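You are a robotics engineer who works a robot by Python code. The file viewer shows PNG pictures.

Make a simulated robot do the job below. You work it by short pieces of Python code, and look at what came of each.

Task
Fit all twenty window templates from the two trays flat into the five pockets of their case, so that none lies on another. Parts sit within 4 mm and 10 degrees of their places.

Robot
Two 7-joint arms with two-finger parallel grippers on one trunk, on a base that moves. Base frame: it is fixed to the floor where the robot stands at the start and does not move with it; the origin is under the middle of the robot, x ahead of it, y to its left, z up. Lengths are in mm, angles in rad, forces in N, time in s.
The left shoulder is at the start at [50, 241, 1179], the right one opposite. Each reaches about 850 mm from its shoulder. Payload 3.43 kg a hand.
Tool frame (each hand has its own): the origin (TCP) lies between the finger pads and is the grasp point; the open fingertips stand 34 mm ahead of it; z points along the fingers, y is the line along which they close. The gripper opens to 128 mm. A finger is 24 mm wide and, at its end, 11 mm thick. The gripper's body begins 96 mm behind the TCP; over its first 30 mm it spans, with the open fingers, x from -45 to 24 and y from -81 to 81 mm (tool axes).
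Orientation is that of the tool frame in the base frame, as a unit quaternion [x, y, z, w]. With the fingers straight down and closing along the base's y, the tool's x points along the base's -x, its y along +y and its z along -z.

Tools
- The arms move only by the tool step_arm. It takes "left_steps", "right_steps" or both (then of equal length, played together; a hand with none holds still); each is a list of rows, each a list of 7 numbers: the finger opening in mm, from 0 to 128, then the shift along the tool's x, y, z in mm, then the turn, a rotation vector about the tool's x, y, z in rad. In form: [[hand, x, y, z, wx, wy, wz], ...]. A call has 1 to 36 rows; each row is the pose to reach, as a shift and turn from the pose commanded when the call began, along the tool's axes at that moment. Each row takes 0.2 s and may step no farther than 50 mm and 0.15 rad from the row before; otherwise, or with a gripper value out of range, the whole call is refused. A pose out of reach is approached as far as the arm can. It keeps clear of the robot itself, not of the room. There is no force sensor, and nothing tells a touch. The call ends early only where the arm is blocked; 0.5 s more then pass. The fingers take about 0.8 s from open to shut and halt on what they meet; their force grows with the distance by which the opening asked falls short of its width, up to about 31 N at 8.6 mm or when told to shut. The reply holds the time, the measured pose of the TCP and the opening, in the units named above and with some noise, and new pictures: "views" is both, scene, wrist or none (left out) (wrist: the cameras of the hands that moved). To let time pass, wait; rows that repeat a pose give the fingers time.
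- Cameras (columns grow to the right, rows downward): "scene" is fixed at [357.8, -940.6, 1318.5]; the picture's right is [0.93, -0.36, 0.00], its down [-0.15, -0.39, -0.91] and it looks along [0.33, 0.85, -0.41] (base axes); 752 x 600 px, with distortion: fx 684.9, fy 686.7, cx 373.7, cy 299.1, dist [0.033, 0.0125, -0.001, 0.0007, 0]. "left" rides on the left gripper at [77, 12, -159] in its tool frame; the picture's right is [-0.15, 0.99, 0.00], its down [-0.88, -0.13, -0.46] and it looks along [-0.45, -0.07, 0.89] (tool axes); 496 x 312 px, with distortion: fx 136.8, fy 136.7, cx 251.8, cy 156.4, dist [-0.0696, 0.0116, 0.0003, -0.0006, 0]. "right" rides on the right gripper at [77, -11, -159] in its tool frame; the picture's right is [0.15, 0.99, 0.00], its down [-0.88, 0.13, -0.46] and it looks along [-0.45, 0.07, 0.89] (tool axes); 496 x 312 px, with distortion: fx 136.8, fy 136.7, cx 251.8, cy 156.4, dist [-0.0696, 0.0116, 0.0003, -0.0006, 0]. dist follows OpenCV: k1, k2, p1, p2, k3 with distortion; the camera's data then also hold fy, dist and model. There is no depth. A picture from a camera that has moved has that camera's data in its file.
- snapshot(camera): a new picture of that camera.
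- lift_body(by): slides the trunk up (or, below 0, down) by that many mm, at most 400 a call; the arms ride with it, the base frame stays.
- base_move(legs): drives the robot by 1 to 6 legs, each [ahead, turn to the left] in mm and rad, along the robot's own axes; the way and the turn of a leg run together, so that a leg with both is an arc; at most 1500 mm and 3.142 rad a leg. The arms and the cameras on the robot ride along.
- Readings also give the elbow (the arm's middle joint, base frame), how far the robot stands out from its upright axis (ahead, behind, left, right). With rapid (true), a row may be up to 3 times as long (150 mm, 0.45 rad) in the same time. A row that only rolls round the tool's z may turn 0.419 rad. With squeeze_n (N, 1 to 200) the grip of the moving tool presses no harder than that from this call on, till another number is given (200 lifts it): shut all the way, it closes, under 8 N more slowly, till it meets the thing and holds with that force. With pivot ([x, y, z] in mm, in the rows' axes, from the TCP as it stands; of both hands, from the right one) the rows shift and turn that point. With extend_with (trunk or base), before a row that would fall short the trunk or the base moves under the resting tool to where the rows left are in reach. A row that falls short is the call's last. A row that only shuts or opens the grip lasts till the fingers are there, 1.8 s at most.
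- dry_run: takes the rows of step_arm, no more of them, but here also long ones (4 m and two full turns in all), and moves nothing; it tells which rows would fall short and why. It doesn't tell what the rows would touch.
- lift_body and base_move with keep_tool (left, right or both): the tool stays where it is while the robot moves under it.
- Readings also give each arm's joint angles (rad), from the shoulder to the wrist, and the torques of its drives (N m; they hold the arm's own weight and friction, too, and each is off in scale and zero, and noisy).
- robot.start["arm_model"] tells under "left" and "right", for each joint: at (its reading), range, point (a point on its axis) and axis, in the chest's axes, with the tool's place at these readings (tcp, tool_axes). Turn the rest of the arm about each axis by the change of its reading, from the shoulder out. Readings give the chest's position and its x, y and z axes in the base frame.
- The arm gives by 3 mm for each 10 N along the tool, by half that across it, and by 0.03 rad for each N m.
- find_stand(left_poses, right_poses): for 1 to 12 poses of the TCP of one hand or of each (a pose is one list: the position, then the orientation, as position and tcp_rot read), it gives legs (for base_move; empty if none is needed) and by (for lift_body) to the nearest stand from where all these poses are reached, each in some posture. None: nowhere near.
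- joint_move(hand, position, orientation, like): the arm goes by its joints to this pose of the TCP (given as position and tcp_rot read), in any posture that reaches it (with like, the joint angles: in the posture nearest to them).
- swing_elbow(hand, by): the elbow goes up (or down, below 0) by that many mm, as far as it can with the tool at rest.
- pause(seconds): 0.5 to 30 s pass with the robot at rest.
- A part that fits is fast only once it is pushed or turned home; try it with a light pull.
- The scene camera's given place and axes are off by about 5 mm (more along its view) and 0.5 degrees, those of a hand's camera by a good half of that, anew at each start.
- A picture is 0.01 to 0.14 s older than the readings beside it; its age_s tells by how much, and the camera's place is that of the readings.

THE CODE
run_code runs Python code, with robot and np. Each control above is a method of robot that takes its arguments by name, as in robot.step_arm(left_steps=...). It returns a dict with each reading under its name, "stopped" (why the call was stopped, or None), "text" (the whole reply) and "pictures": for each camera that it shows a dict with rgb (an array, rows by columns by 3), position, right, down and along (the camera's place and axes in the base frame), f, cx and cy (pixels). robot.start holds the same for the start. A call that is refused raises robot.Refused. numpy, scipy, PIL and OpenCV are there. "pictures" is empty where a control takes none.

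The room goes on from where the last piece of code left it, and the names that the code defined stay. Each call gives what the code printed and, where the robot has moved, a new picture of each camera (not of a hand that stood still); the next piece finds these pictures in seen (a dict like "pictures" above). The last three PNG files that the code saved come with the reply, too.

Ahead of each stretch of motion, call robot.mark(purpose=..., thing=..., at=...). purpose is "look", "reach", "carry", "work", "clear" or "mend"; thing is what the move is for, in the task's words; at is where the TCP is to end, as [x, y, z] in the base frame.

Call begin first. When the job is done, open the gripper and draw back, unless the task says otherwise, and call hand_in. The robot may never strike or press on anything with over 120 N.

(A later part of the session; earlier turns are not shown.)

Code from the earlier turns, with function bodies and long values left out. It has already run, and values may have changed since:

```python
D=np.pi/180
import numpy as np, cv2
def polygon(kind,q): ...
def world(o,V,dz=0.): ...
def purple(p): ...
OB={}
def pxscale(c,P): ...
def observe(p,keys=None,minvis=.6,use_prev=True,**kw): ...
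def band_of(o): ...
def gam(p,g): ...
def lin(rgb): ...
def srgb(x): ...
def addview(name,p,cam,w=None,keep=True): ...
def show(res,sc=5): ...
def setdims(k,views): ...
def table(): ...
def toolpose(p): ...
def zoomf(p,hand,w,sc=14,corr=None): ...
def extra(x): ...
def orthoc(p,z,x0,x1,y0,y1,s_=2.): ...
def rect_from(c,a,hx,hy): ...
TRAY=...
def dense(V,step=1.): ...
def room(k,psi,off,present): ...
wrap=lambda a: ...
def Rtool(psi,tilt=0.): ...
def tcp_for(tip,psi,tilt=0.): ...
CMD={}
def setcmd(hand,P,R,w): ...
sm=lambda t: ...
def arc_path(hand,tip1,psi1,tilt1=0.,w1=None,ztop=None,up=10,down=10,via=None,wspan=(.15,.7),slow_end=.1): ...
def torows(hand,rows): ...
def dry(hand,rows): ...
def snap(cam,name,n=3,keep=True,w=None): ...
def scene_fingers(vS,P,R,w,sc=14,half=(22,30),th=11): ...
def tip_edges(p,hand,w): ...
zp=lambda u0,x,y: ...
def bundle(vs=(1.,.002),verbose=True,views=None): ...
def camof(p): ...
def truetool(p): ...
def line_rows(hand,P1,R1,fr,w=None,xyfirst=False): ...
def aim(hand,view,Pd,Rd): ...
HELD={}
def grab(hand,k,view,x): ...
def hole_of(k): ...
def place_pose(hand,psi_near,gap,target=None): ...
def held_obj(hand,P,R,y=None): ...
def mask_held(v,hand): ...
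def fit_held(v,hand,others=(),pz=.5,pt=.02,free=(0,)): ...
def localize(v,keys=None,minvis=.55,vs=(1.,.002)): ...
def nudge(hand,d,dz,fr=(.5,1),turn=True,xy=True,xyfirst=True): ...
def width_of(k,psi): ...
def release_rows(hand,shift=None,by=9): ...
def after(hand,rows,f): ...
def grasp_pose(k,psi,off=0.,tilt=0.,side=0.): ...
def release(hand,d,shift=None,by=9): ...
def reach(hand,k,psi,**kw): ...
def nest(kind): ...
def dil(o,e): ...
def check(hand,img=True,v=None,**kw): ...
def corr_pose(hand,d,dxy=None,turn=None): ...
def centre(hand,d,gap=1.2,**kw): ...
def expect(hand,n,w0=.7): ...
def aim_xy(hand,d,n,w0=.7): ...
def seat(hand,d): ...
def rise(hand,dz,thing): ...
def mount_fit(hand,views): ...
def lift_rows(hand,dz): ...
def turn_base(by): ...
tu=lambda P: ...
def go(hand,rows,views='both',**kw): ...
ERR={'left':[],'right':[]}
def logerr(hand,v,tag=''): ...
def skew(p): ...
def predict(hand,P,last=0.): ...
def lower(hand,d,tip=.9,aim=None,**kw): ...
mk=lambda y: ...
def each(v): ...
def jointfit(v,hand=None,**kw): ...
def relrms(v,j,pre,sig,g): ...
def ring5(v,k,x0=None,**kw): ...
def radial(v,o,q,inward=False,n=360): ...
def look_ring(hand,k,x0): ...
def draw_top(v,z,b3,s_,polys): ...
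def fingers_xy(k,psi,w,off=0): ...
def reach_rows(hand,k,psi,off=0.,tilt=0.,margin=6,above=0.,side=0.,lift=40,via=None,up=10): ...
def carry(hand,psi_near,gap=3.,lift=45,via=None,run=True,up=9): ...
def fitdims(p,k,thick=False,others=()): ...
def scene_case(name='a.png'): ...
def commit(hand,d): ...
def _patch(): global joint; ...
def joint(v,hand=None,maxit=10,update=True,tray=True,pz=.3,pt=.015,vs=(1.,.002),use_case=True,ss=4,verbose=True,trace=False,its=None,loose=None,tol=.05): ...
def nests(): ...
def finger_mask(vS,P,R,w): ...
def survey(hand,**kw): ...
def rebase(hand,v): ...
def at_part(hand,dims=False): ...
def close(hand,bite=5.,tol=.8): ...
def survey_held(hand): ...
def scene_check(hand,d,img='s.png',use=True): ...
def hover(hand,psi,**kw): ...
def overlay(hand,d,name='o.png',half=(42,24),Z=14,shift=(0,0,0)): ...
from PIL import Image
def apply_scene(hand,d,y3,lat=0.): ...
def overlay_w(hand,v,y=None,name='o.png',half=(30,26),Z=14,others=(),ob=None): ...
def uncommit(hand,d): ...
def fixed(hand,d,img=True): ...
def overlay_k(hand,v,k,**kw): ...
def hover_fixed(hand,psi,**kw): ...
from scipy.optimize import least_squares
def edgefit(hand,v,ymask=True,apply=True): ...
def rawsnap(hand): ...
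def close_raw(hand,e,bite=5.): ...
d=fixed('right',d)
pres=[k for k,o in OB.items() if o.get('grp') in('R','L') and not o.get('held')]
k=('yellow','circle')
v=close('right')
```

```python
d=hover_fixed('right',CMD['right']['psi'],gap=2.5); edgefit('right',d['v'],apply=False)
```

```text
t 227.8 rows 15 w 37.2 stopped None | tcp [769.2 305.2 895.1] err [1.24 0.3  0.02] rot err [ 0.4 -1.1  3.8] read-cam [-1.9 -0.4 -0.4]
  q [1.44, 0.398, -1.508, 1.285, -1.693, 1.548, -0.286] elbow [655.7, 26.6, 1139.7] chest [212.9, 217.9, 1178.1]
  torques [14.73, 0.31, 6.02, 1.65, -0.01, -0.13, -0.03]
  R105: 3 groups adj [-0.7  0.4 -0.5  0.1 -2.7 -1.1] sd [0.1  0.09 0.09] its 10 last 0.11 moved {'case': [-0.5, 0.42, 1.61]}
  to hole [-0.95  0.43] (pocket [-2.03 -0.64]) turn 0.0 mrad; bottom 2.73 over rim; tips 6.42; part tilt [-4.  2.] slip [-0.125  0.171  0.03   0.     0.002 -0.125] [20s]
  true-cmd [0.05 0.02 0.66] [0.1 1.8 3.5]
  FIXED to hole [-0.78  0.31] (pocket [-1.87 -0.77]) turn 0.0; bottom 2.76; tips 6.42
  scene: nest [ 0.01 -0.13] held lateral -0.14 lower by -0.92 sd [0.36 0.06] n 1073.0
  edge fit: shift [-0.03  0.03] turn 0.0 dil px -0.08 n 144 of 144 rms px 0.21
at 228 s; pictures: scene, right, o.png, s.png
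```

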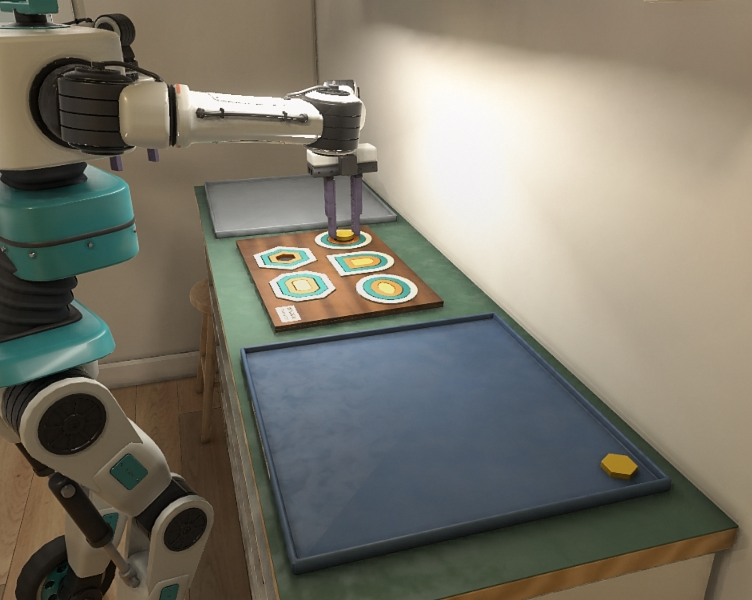

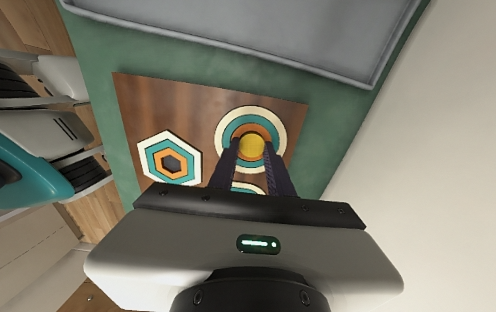

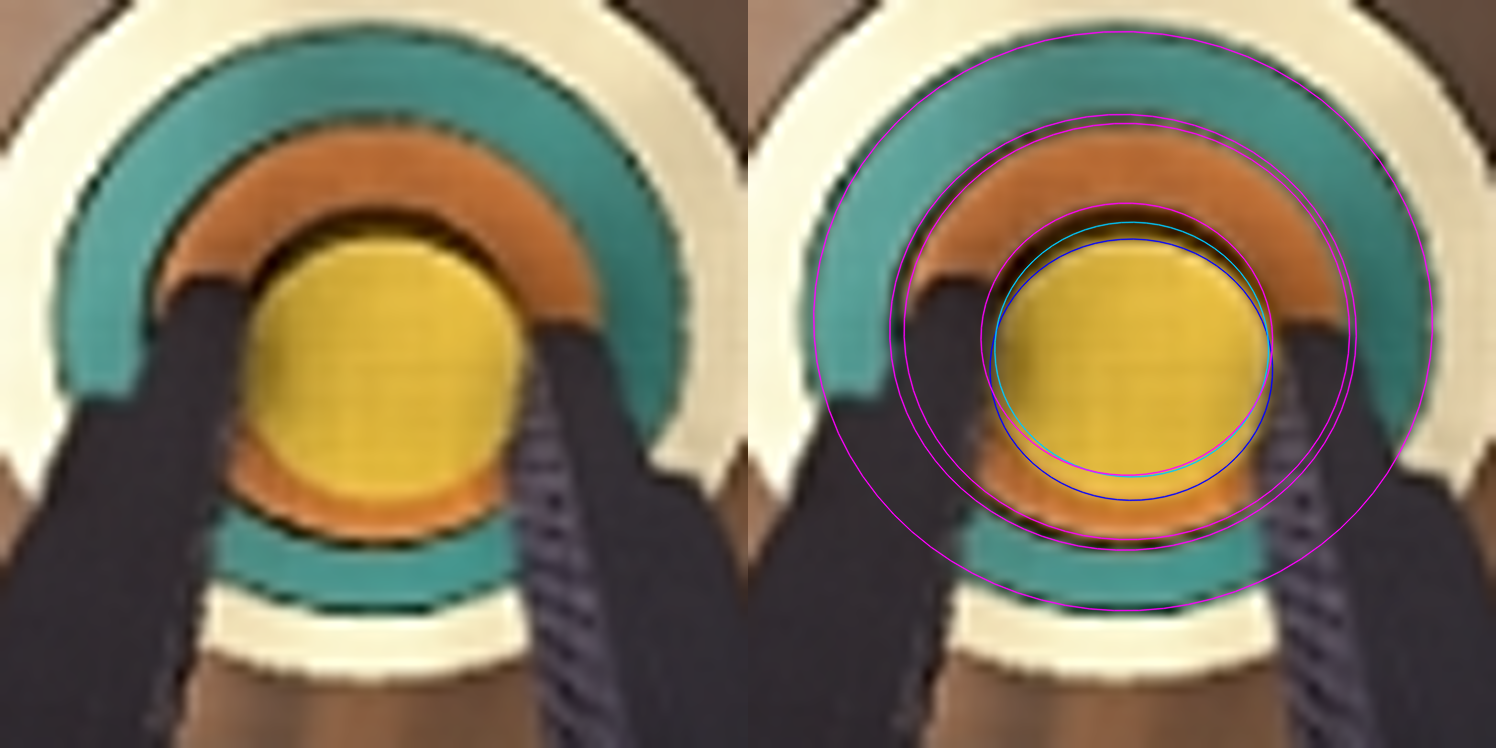

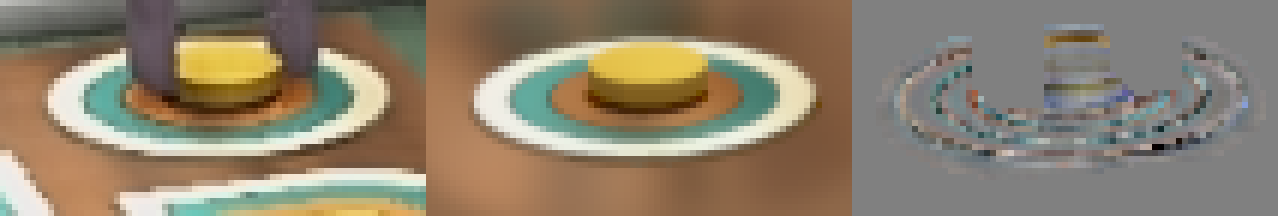

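```python
apply_scene('right',d,-.6)
print(predict('right',CMD['right']['P'],last=.3), ERR['right'][-1][1])
d=lower('right',d,tip=.3,dxy=np.array([-.9,-.3]),turn=False); d=fixed('right',d); _=scene_check('right',d,use=False); edgefit('right',d['v'],apply=False)
```

```text
-> to hole [-0.76  0.06] bottom 3.36
[-0.10484671  0.04075154  0.60498316] [0.05217684 0.02167911 0.66229019]
  shift [-0.9 -0.3  0. ] -6.06
t 228.7 rows 3 w 37.2 stopped None | tcp [767.8 304.3 890.6] err [ 0.78 -0.21  1.63] rot err [ 1.  -1.4  2.5] read-cam [-0.4 -0.9 -0.4]
  q [1.429, 0.401, -1.513, 1.29, -1.698, 1.536, -0.283] elbow [653.6, 24.3, 1138.0] chest [212.9, 217.9, 1178.2]
  torques [14.63, 0.45, 6.08, 1.53, 0.01, -0.01, 0.0]
  R106: 3 groups adj [-0.4 -0.6  1.1  1.1 -1.1 -1.6] sd [0.08 0.08 0.09] its 10 last 0.07 moved {('orange', 'circle'): [-0.1, -0.33, 0.0], 'case': [-0.78, 0.39, 1.81]}
  to hole [-0.33  0.06] (pocket [-1.31 -0.69]) turn 0.0 mrad; bottom -3.12 over rim; tips -0.06; part tilt [-2.  9.] slip [ 0.025  0.183  0.01   0.     0.008 -0.106] [21s]
  true-cmd [ 0.2  -0.09  0.24] [1.9 0.4 3.4]
  FIXED to hole [-0.14  0.08] (pocket [-1.13 -0.67]) turn 0.0; bottom -3.11; tips -0.06
  scene: nest [0.02 0.23] held lateral -0.52 lower by -0.0 sd [0.34 0.08] n 1004.0
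  edge fit: shift [-0.06  0.02] turn 0.0 dil px -0.15 n 144 of 144 rms px 0.21
at 229 s; pictures: scene, right, h.png, o.png, s.png
```

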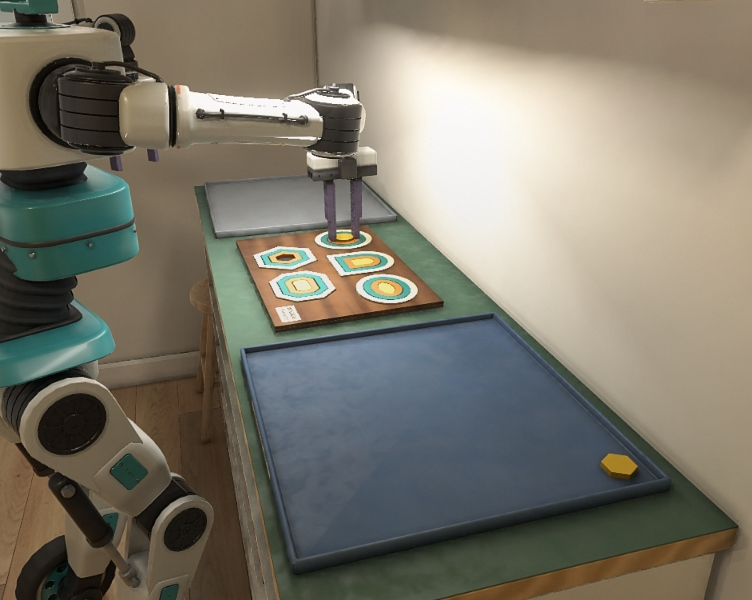

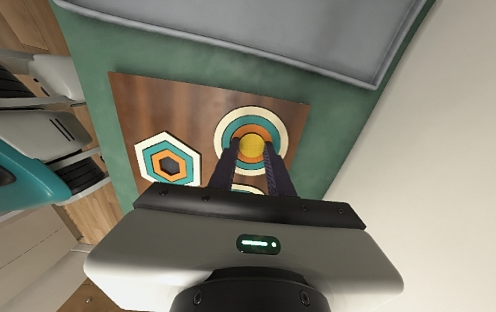

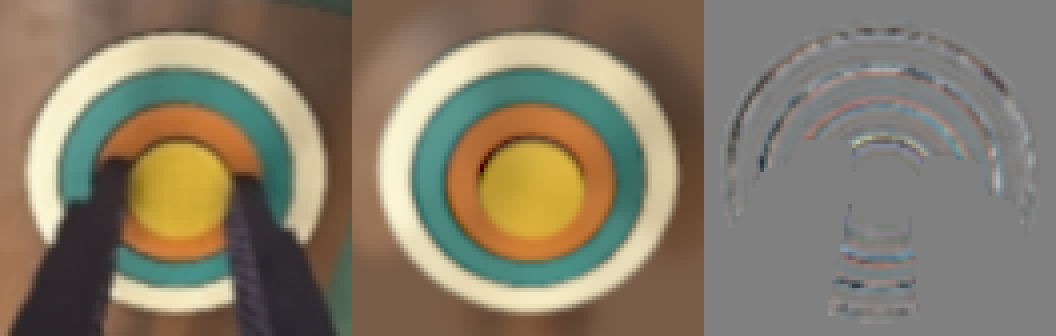

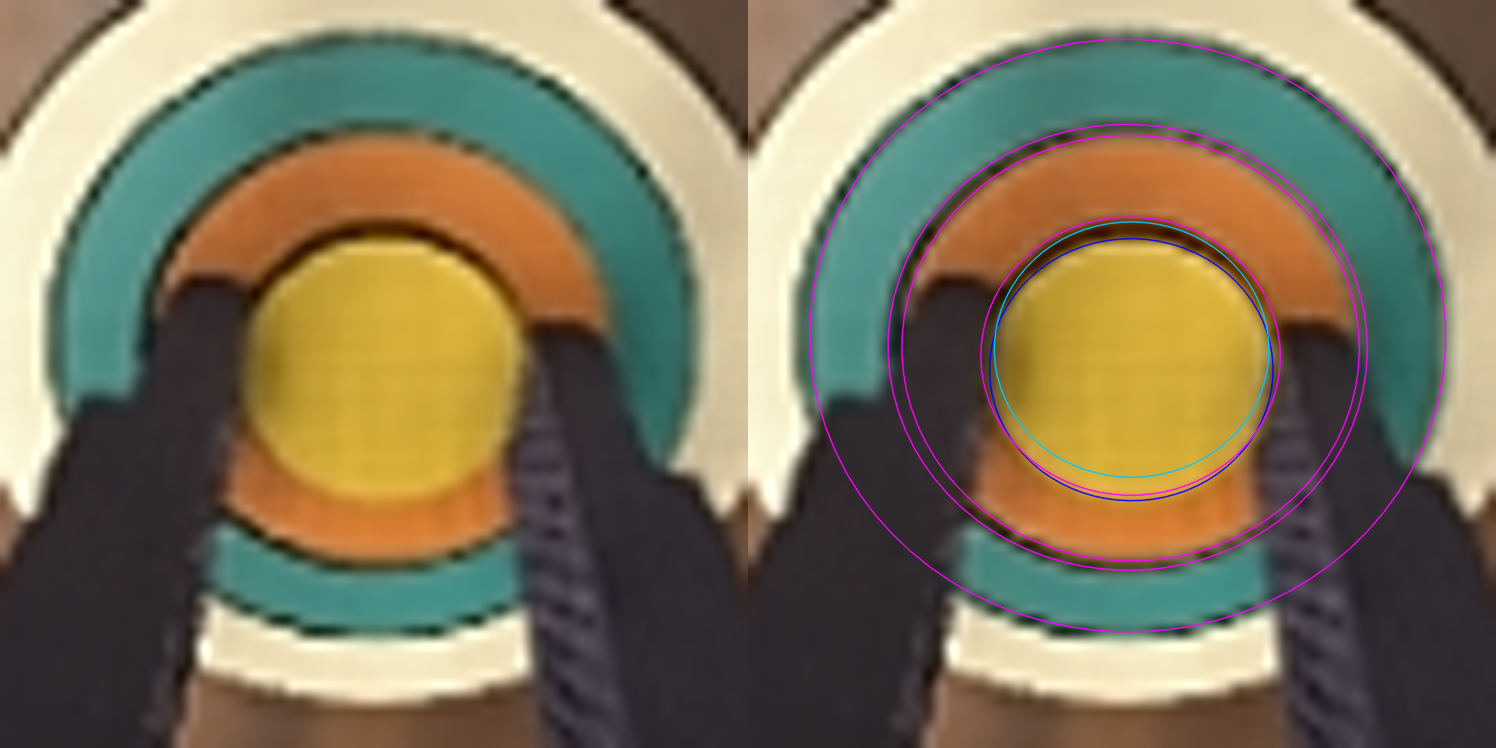

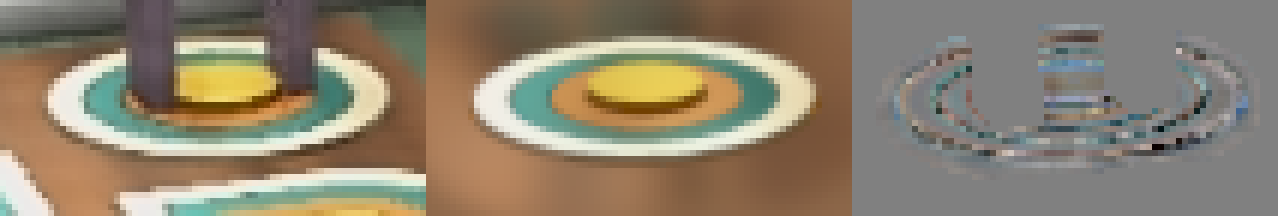

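```python
release('right',d,by=9); scene_case()
print(TRAY['R']); k=('yellow','hex'); o=OB[k]; print(o['p'],o['a']/D,o['out'],o['sd'])
vS=snap('scene','s',n=8,keep=False); c=camof(vS); T=TRAY['R']
x0,y0,x1,y1=560,400,750,560; Z=8
im=(255*(np.clip(vS['rgb'],0,255)/255)**(1/2.2)).astype(np.uint8)[y0:y1,x0:x1]; im=cv2.resize(im,None,fx=Z,fy=Z,interpolation=cv2.INTER_CUBIC)
def dr(X,col,closed=True): cv2.polylines(im,[np.round(((c.proj(X)-[x0,y0]+.5)*Z-.5)*16).astype(np.int32)],closed,col,1,cv2.LINE_AA,4)
dr(world(o,polygon('hex',o['out'])),(0,0,255))
for key in ('inn','out'):
    if T.get(key) is not None: dr(dense(world(T,polygon('rect',T[key])),10),(255,0,0))
Image.fromarray(im).save('o.png')
```

```text
t 229.5 rows 1 w 46.2 stopped None
  q [1.429, 0.403, -1.511, 1.29, -1.698, 1.536, -0.283] elbow [655.7, 23.0, 1138.2] chest [212.9, 217.9, 1178.1]
  torques [14.36, 0.14, 5.89, 1.58, 0.06, -0.06, -0.12]
{'kind': 'rect', 'p': array([ 662., -300.,  856.]), 'a': -0.07679448708775051, 'out': [197.5, 207], 'inn': [192.5, 202], 't': 13.0}
[ 811.48605705 -480.62970758  853.63320062] 24.689400870389694 [np.float64(15.944873214757687)] [0.3        0.3        0.01881483]
at 230 s; pictures: scene, right, a.png, o.png
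```

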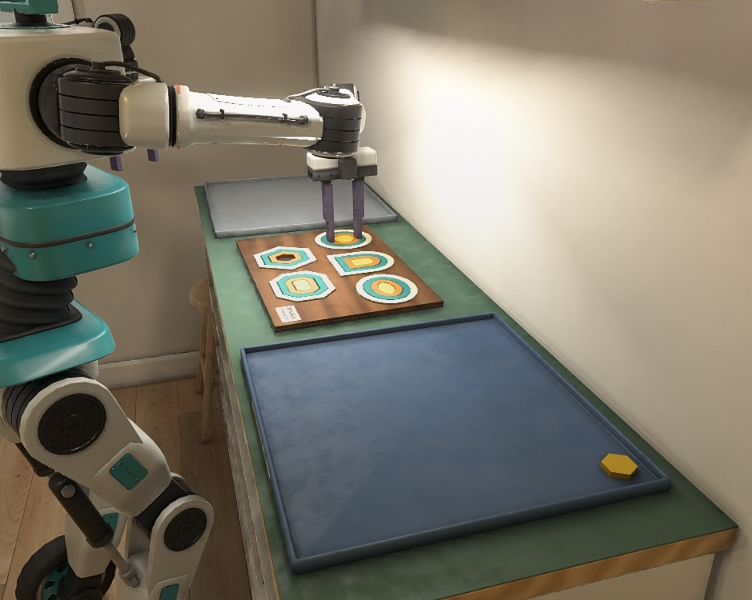

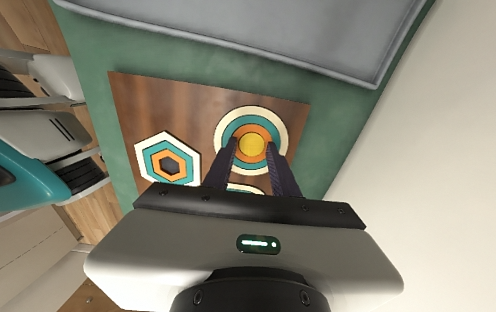

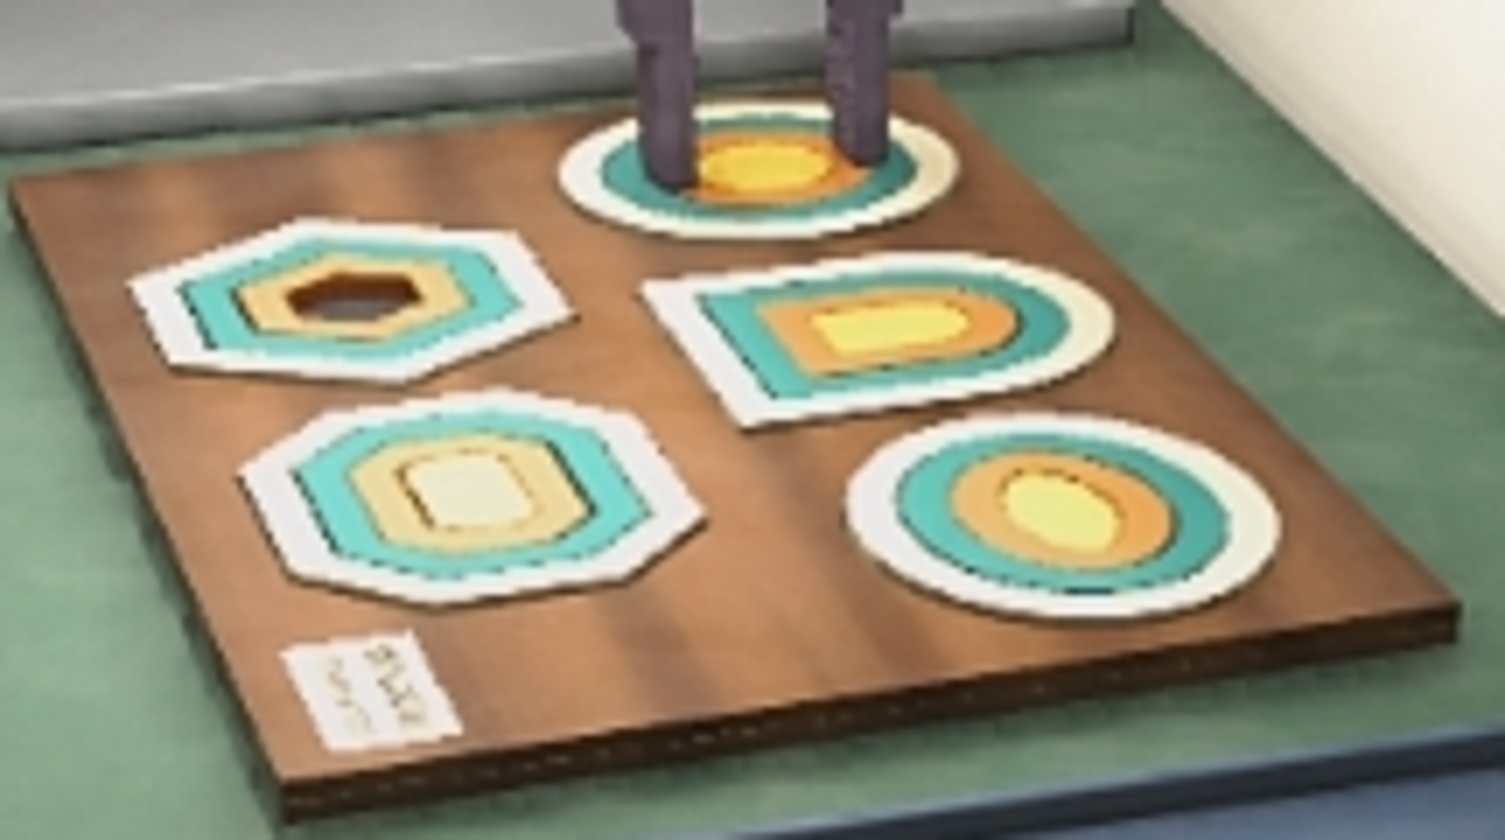

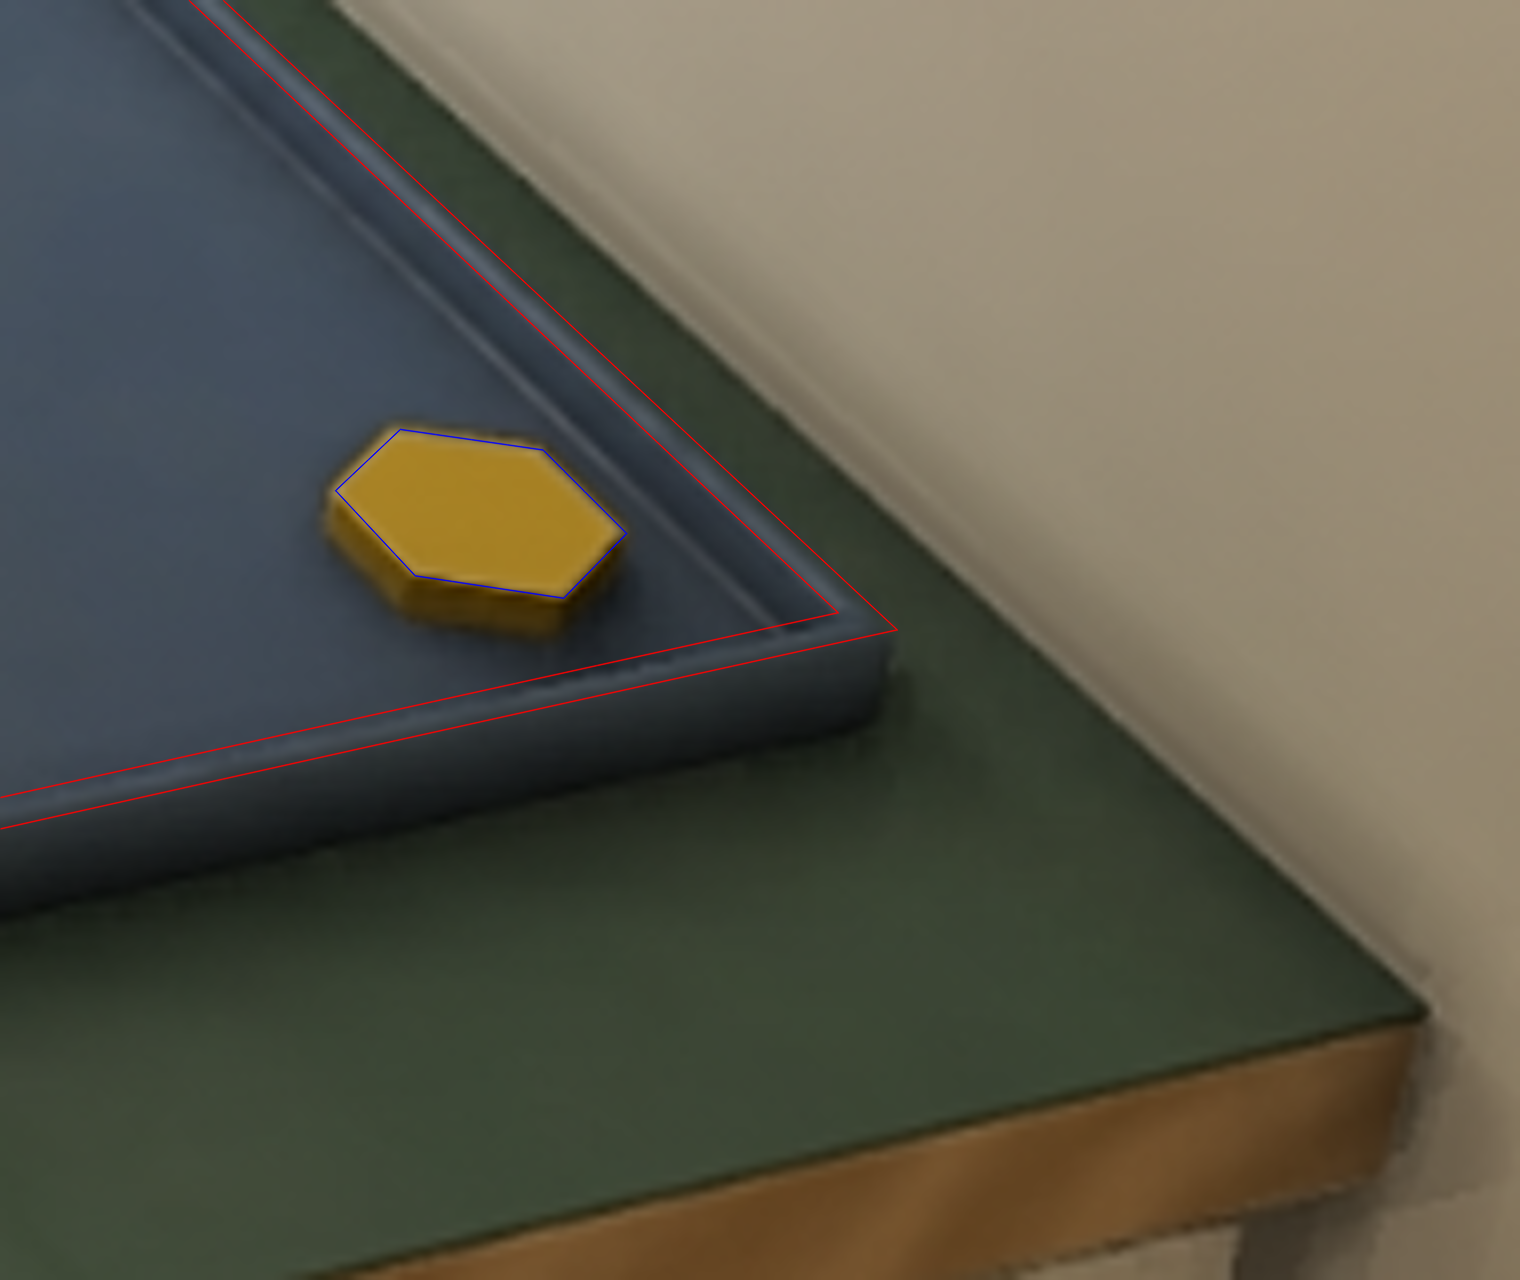

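```python
def onplane(c,u,z):
    r=least_squares(lambda x:c.proj(np.array([[x[0],x[1],z]]))[0]-u,[800,-400]); return r.x
for u in ((738.3,525.8),(600.8,399.5)): print(onplane(c,np.array(u),843.))
DEPTH=4.3; k=('yellow','hex'); ps=OB[k]['a']-60*D
for tl in (13,15,17,19,21,24):
    rows=reach_rows('right',k,ps,off=0,tilt=tl*D,margin=3,side=.5,above=0,lift=40); print(tl,len(rows),dry('right',rows))
print(robot.start['arm_model']['right'])
```

```text
[ 864.91411705 -587.36474822]
[ 884.49433008 -358.28011724]
13 23 right hand would fall short: row 20, 21, 22, 23 (row 20: joint 7 at its end (1 is at the shoulder); short by 11.0 mm and 0.017 rad; no clear posture reaches the last pose from here; it does with the tool turned by [-0.157, -0.209, 0.0] rad about the base axes; with extend_with the robot looks for a place from which the rows are in reach)
15 23 right hand would fall short: row 21, 22, 23 (row 21: joint 7 at its end (1 is at the shoulder); short by 19.0 mm and 0.017 rad; another posture of the arm reaches the last pose; with extend_with the robot looks for a place from which the rows are in reach)
17 23 right hand would fall short: row 21, 22, 23 (row 21: joint 7 at its end (1 is at the shoulder); short by 13.0 mm and 0.017 rad; another posture of the arm reaches the last pose; with extend_with the robot looks for a place from which the rows are in reach)
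19 23 right hand would fall short: row 21, 23 (row 21: joint 7 at its end (1 is at the shoulder); short by 5.0 mm and 0.0 rad; another posture of the arm reaches the last pose; with extend_with the robot looks for a place from which the rows are in reach)
21 23 every row is in reach
24 23 every row is in reach
{'at': [1.71077, 0.44262, -1.28299, 1.68861, -1.39557, 1.89787, -1.84813], 'range': [[-1.15192, 2.96706], [-0.40143, 2.56563], [-2.56563, 2.56563], [0.03491, 2.51327], [-2.86234, 2.86234], [-2.00713, 2.00713], [-3.00197, 3.00197]], 'point': [[50.0, -176.8, 0.0], [50.0, -241.2, 0.0], [133.2, -281.0, 11.7], [334.7, -356.6, 45.8], [378.3, -275.6, 80.0], [431.2, -89.9, 145.5], [431.2, -89.9, 90.5]], 'axis': [[0.0, -1.0, 0.0], [0.1395, 0.0, -0.9902], [0.8948, -0.4284, 0.126], [-0.2542, -0.2566, 0.9325], [0.2594, 0.9108, 0.3213], [-0.9618, 0.2739, 0.0001], [-0.0001, 0.0, -1.0]], 'slides': [False, False, False, False, False, False, False], 'tcp': [431.2, -89.9, -90.5], 'tool_axes': [[-1.0, 0.0001, 0.0001], [0.0001, 1.0, 0.0], [-0.0001, 0.0, -1.0]]}
at 230 s; pictures: scene
```

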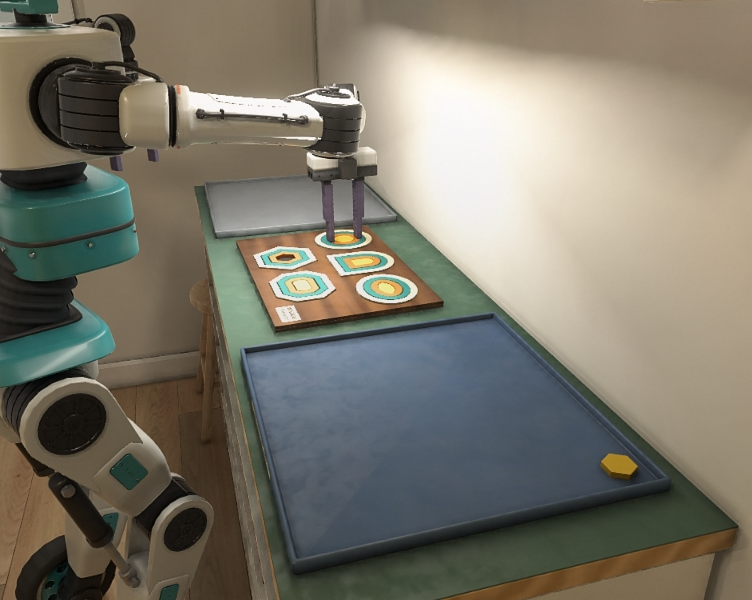

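```python
DEPTH=4.6; k=('yellow','hex'); OB[k]['p'][:2]+=[-.3,.1]
kw=dict(off=2,tilt=22*D,margin=3,side=.5,above=10,lift=42)
rows=reach_rows('right',k,ps,**kw); t=dry('right',rows); print(t,len(rows)); print([(r[1].round(0).tolist(),round(r[3]/D),round(r[4]/D)) for r in rows])
if t=='every row is in reach':
    robot.mark(purpose='reach',thing='yellow hex window template',at=[float(x) for x in grasp_pose(k,ps,2,22*D,.5)[0]])
    go('right',rows); v=rawsnap('right'); logerr('right',v); overlay_k('right',v,k,half=(40,30),Z=10)
```

```text
every row is in reach 22
[([767.0, 305.0, 897.0], -91, 0), ([768.0, 291.0, 908.0], -90, 0), ([770.0, 260.0, 914.0], -88, 1), ([772.0, 216.0, 919.0], -85, 3), ([775.0, 171.0, 923.0], -82, 4), ([777.0, 125.0, 925.0], -78, 5), ([779.0, 80.0, 927.0], -75, 6), ([781.0, 35.0, 928.0], -72, 8), ([784.0, -11.0, 929.0], -68, 9), ([786.0, -56.0, 929.0], -65, 10), ([788.0, -102.0, 929.0], -62, 12), ([790.0, -148.0, 928.0], -59, 13), ([791.0, -193.0, 928.0], -55, 14), ([793.0, -239.0, 927.0], -52, 15), ([795.0, -285.0, 925.0], -49, 17), ([797.0, -331.0, 923.0], -45, 18), ([798.0, -377.0, 920.0], -42, 19), ([800.0, -416.0, 916.0], -39, 20), ([801.0, -447.0, 912.0], -37, 21), ([802.0, -467.0, 907.0], -36, 22), ([802.0, -474.0, 898.0], -35, 22), ([802.0, -474.0, 895.0], -35, 22)]
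t 234.2 rows 22 w 38.1 stopped None | tcp [ 802.4 -473.6  894. ] err [ 0.45  0.38 -1.34] rot err [ 4.6 -0.6  3.2] read-cam [-0.1 -0.2 -1.4]
  q [1.253, 1.58, -1.595, 0.745, -1.368, 0.967, -2.99] elbow [481.4, -269.0, 1175.3] chest [214.1, 217.5, 1180.9]
  torques [3.28, 6.07, 4.64, -0.68, -0.03, -0.54, -0.05]
  true-cmd [ 0.45  0.38 -1.34] [ 4.6 -0.6  3.2]
at 234 s; pictures: scene, right, o.png
```

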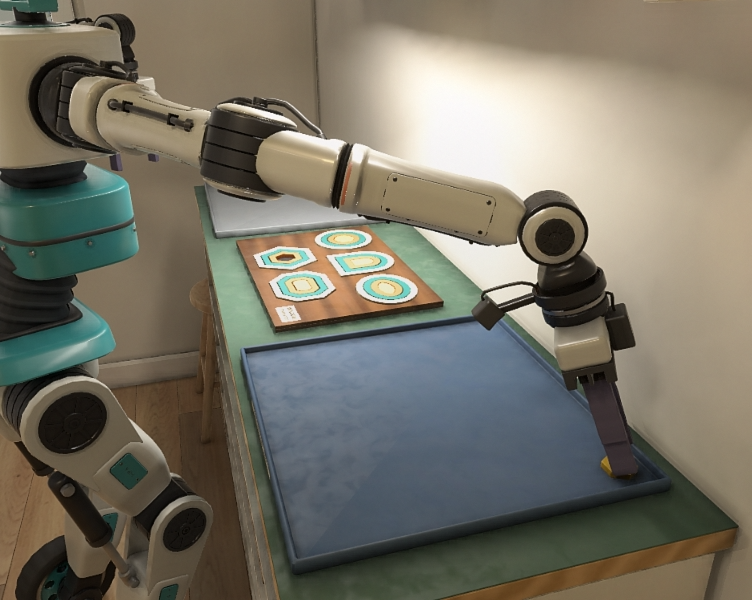

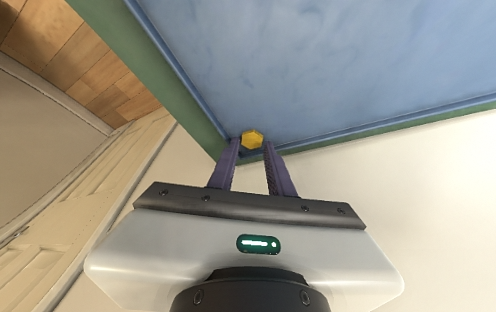

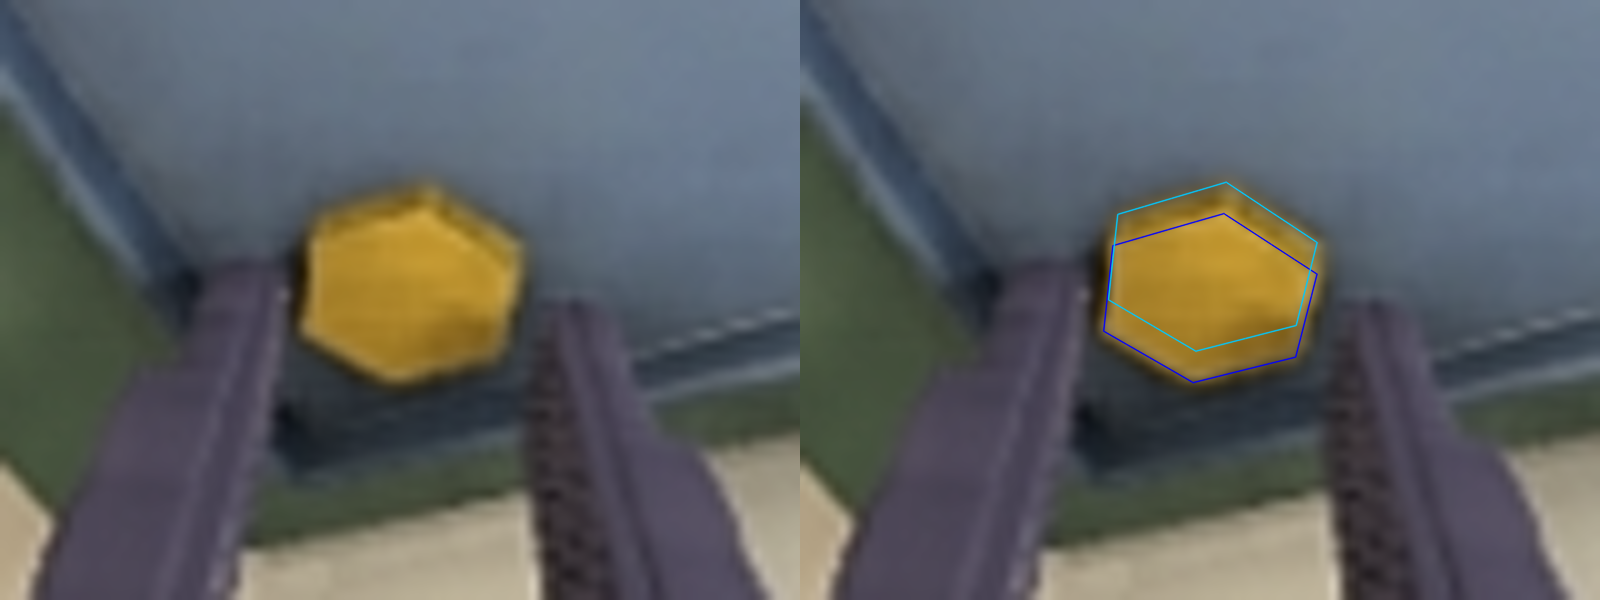

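```python
def overlay_tip(v,k,half=(34,30),Z=12,name='o.png',dP=(0,0,0),ob=None):
    vS=snap('scene','s',n=8,keep=False); c=camof(vS); o=ob or OB[k]; P,R=truetool(v); P=P+dP; w=v['w']
    u0=np.round(c.proj(o['p'][None])[0]).astype(int); x0,y0=u0[0]-half[0],u0[1]-half[1]-6
    im=(255*np.clip(vS['rgb']/255*2.5,0,1)**(1/2.2)).astype(np.uint8)[y0:y0+2*half[1],x0:x0+2*half[0]]; im=cv2.resize(im,None,fx=Z,fy=Z,interpolation=cv2.INTER_CUBIC); im0=im.copy()
    def dr(X,col,closed=True): cv2.polylines(im,[np.round(((c.proj(np.array(X))-[x0,y0]+.5)*Z-.5)*16).astype(np.int32)],closed,col,1,cv2.LINE_AA,4)
    dr(world(o,polygon(o['kind'],o['out'])),(0,0,255)); dr(dense(world(TRAY['R'],polygon('rect',TRAY['R']['inn'])),10),(255,0,0))
    for sg in(-1,1):
        Q=[(-12,0),(12,0),(12,11),(-12,11)]; dr([P+R@[x_,sg*(w/2+y_),34] for x_,y_ in Q],(255,255,0))
        for x_,y_ in Q: dr([P+R@[x_,sg*(w/2+y_),z_] for z_ in (34,14)],(255,255,0),False)
    Image.fromarray(np.hstack([im0,im])).save(name)
overlay_tip(v,k)
P,R=truetool(v); Pw,Rw=grasp_pose(k,ps,2,22*D,.5); print((Pw-P).round(2))
for i in range(3):
    r_=robot.snapshot(camera='right'); print(r_['pictures']['right']['position'])
```

```text
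[ 0.32 -0.32 -9.31]
[ 688.6 -408.2 1012.8]
[ 688.6 -408.2 1012.8]
[ 688.6 -408.2 1012.8]
at 234 s; pictures: o.png
```

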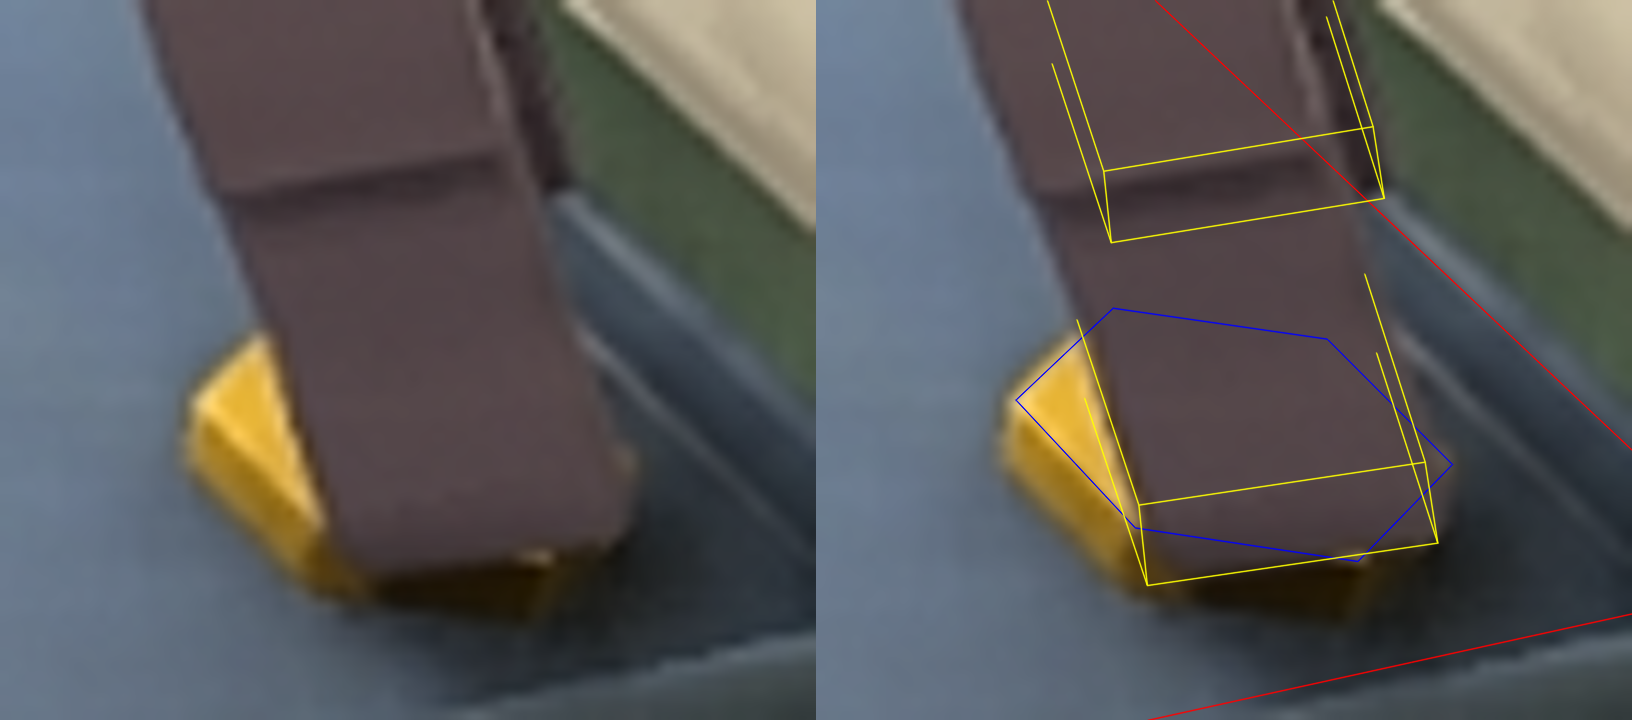

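```python
c=CMD['right']; P1=c['P']+[-.1,-.1,-9.5]; rows=line_rows('right',P1,c['R'],[.45,.85,1]); t=dry('right',rows); print(t)
if t=='every row is in reach':
    go('right',rows,views='wrist'); v=rawsnap('right'); logerr('right',v); overlay_k('right',v,k,half=(40,30),Z=10,name='w.png'); overlay_tip(v,k)
    P,R=truetool(v); print((Pw-P).round(2))
```

```text
every row is in reach
t 235.2 rows 3 w 38.1 stopped None | tcp [ 803.8 -471.5  885.4] err [ 1.95  2.53 -0.39] rot err [3.6 0.4 2.1] read-cam [-0.6 -1.5 -1.5]
  q [1.232, 1.573, -1.611, 0.744, -1.342, 0.941, -2.988] elbow [479.5, -269.9, 1171.8] chest [214.2, 217.5, 1180.9]
  torques [2.89, 5.3, 4.29, -1.3, 0.08, -0.49, -0.05]
  true-cmd [ 1.95  2.53 -0.39] [3.6 0.4 2.1]
[-1.08 -2.37 -0.76]
at 235 s; pictures: scene, right, w.png, o.png
```

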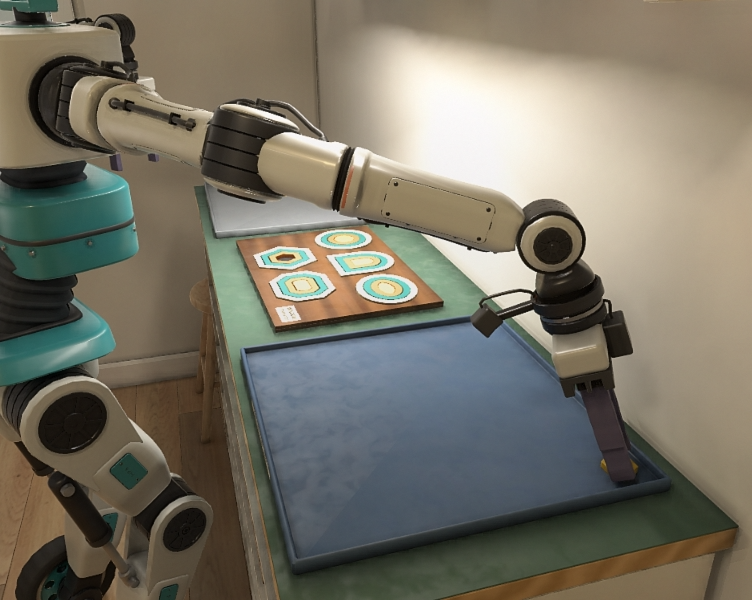

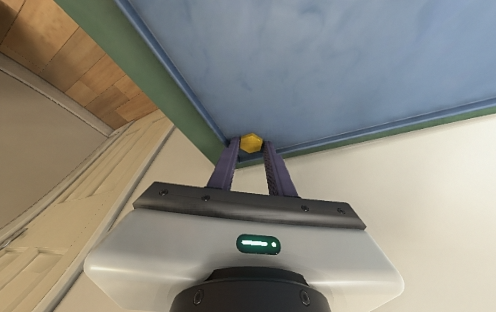

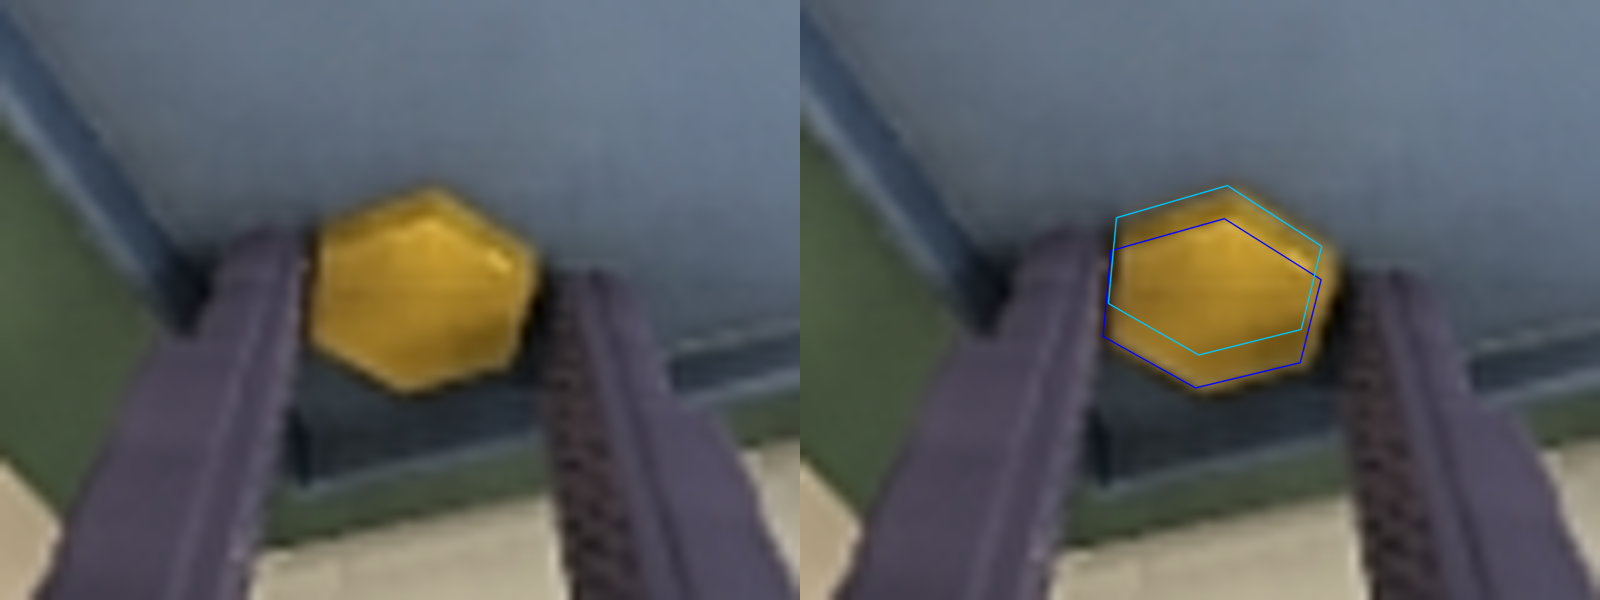

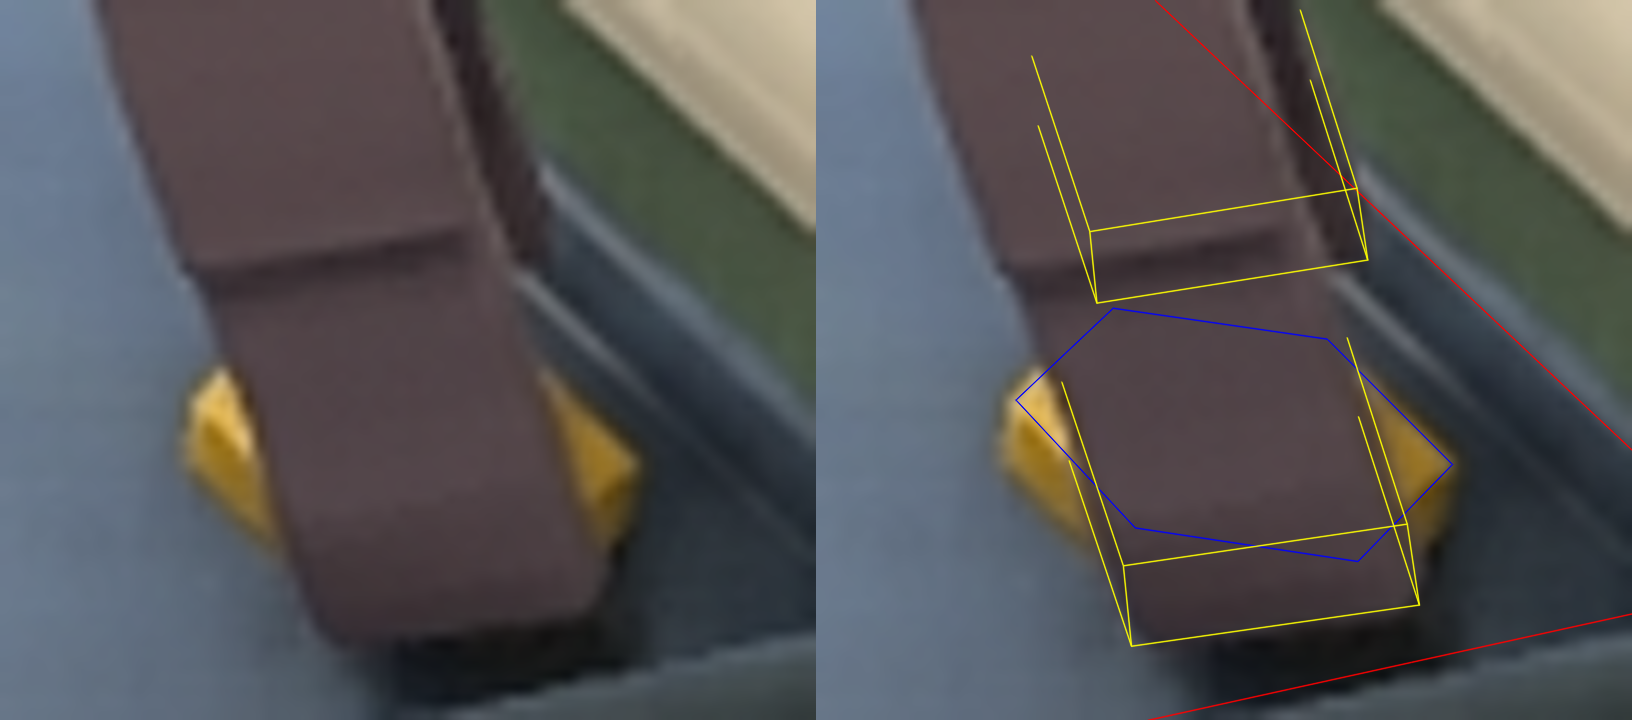

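```python
v=close_raw('right',None); print(HELD['right']['R'].round(3)); overlay_w('right',v,half=(40,30),Z=10,name='w.png'); overlay_tip(v,k)
```

```text
t 236.2 rows 1 w 32.1 stopped None | tcp [ 803.8 -471.6  885.3] err [ 1.94  2.43 -0.51] rot err [3.6 0.6 2.2] read-cam [-0.7 -1.4 -1.4]
  q [1.232, 1.573, -1.611, 0.744, -1.34, 0.941, -2.988] elbow [479.5, -269.9, 1171.8] chest [214.1, 217.5, 1180.9]
  torques [3.41, 5.72, 4.64, -1.4, 0.02, -0.47, -0.03]
  true-cmd [ 1.94  2.43 -0.51] [3.6 0.6 2.2]
in hand [ 1.42 -3.08 33.56] tips below top -0.13
  width 31.9 read 32.1
[[-0.465  0.803 -0.372]
 [ 0.865  0.502  0.003]
 [ 0.189 -0.321 -0.928]]
at 236 s; pictures: scene, right, w.png, o.png
```

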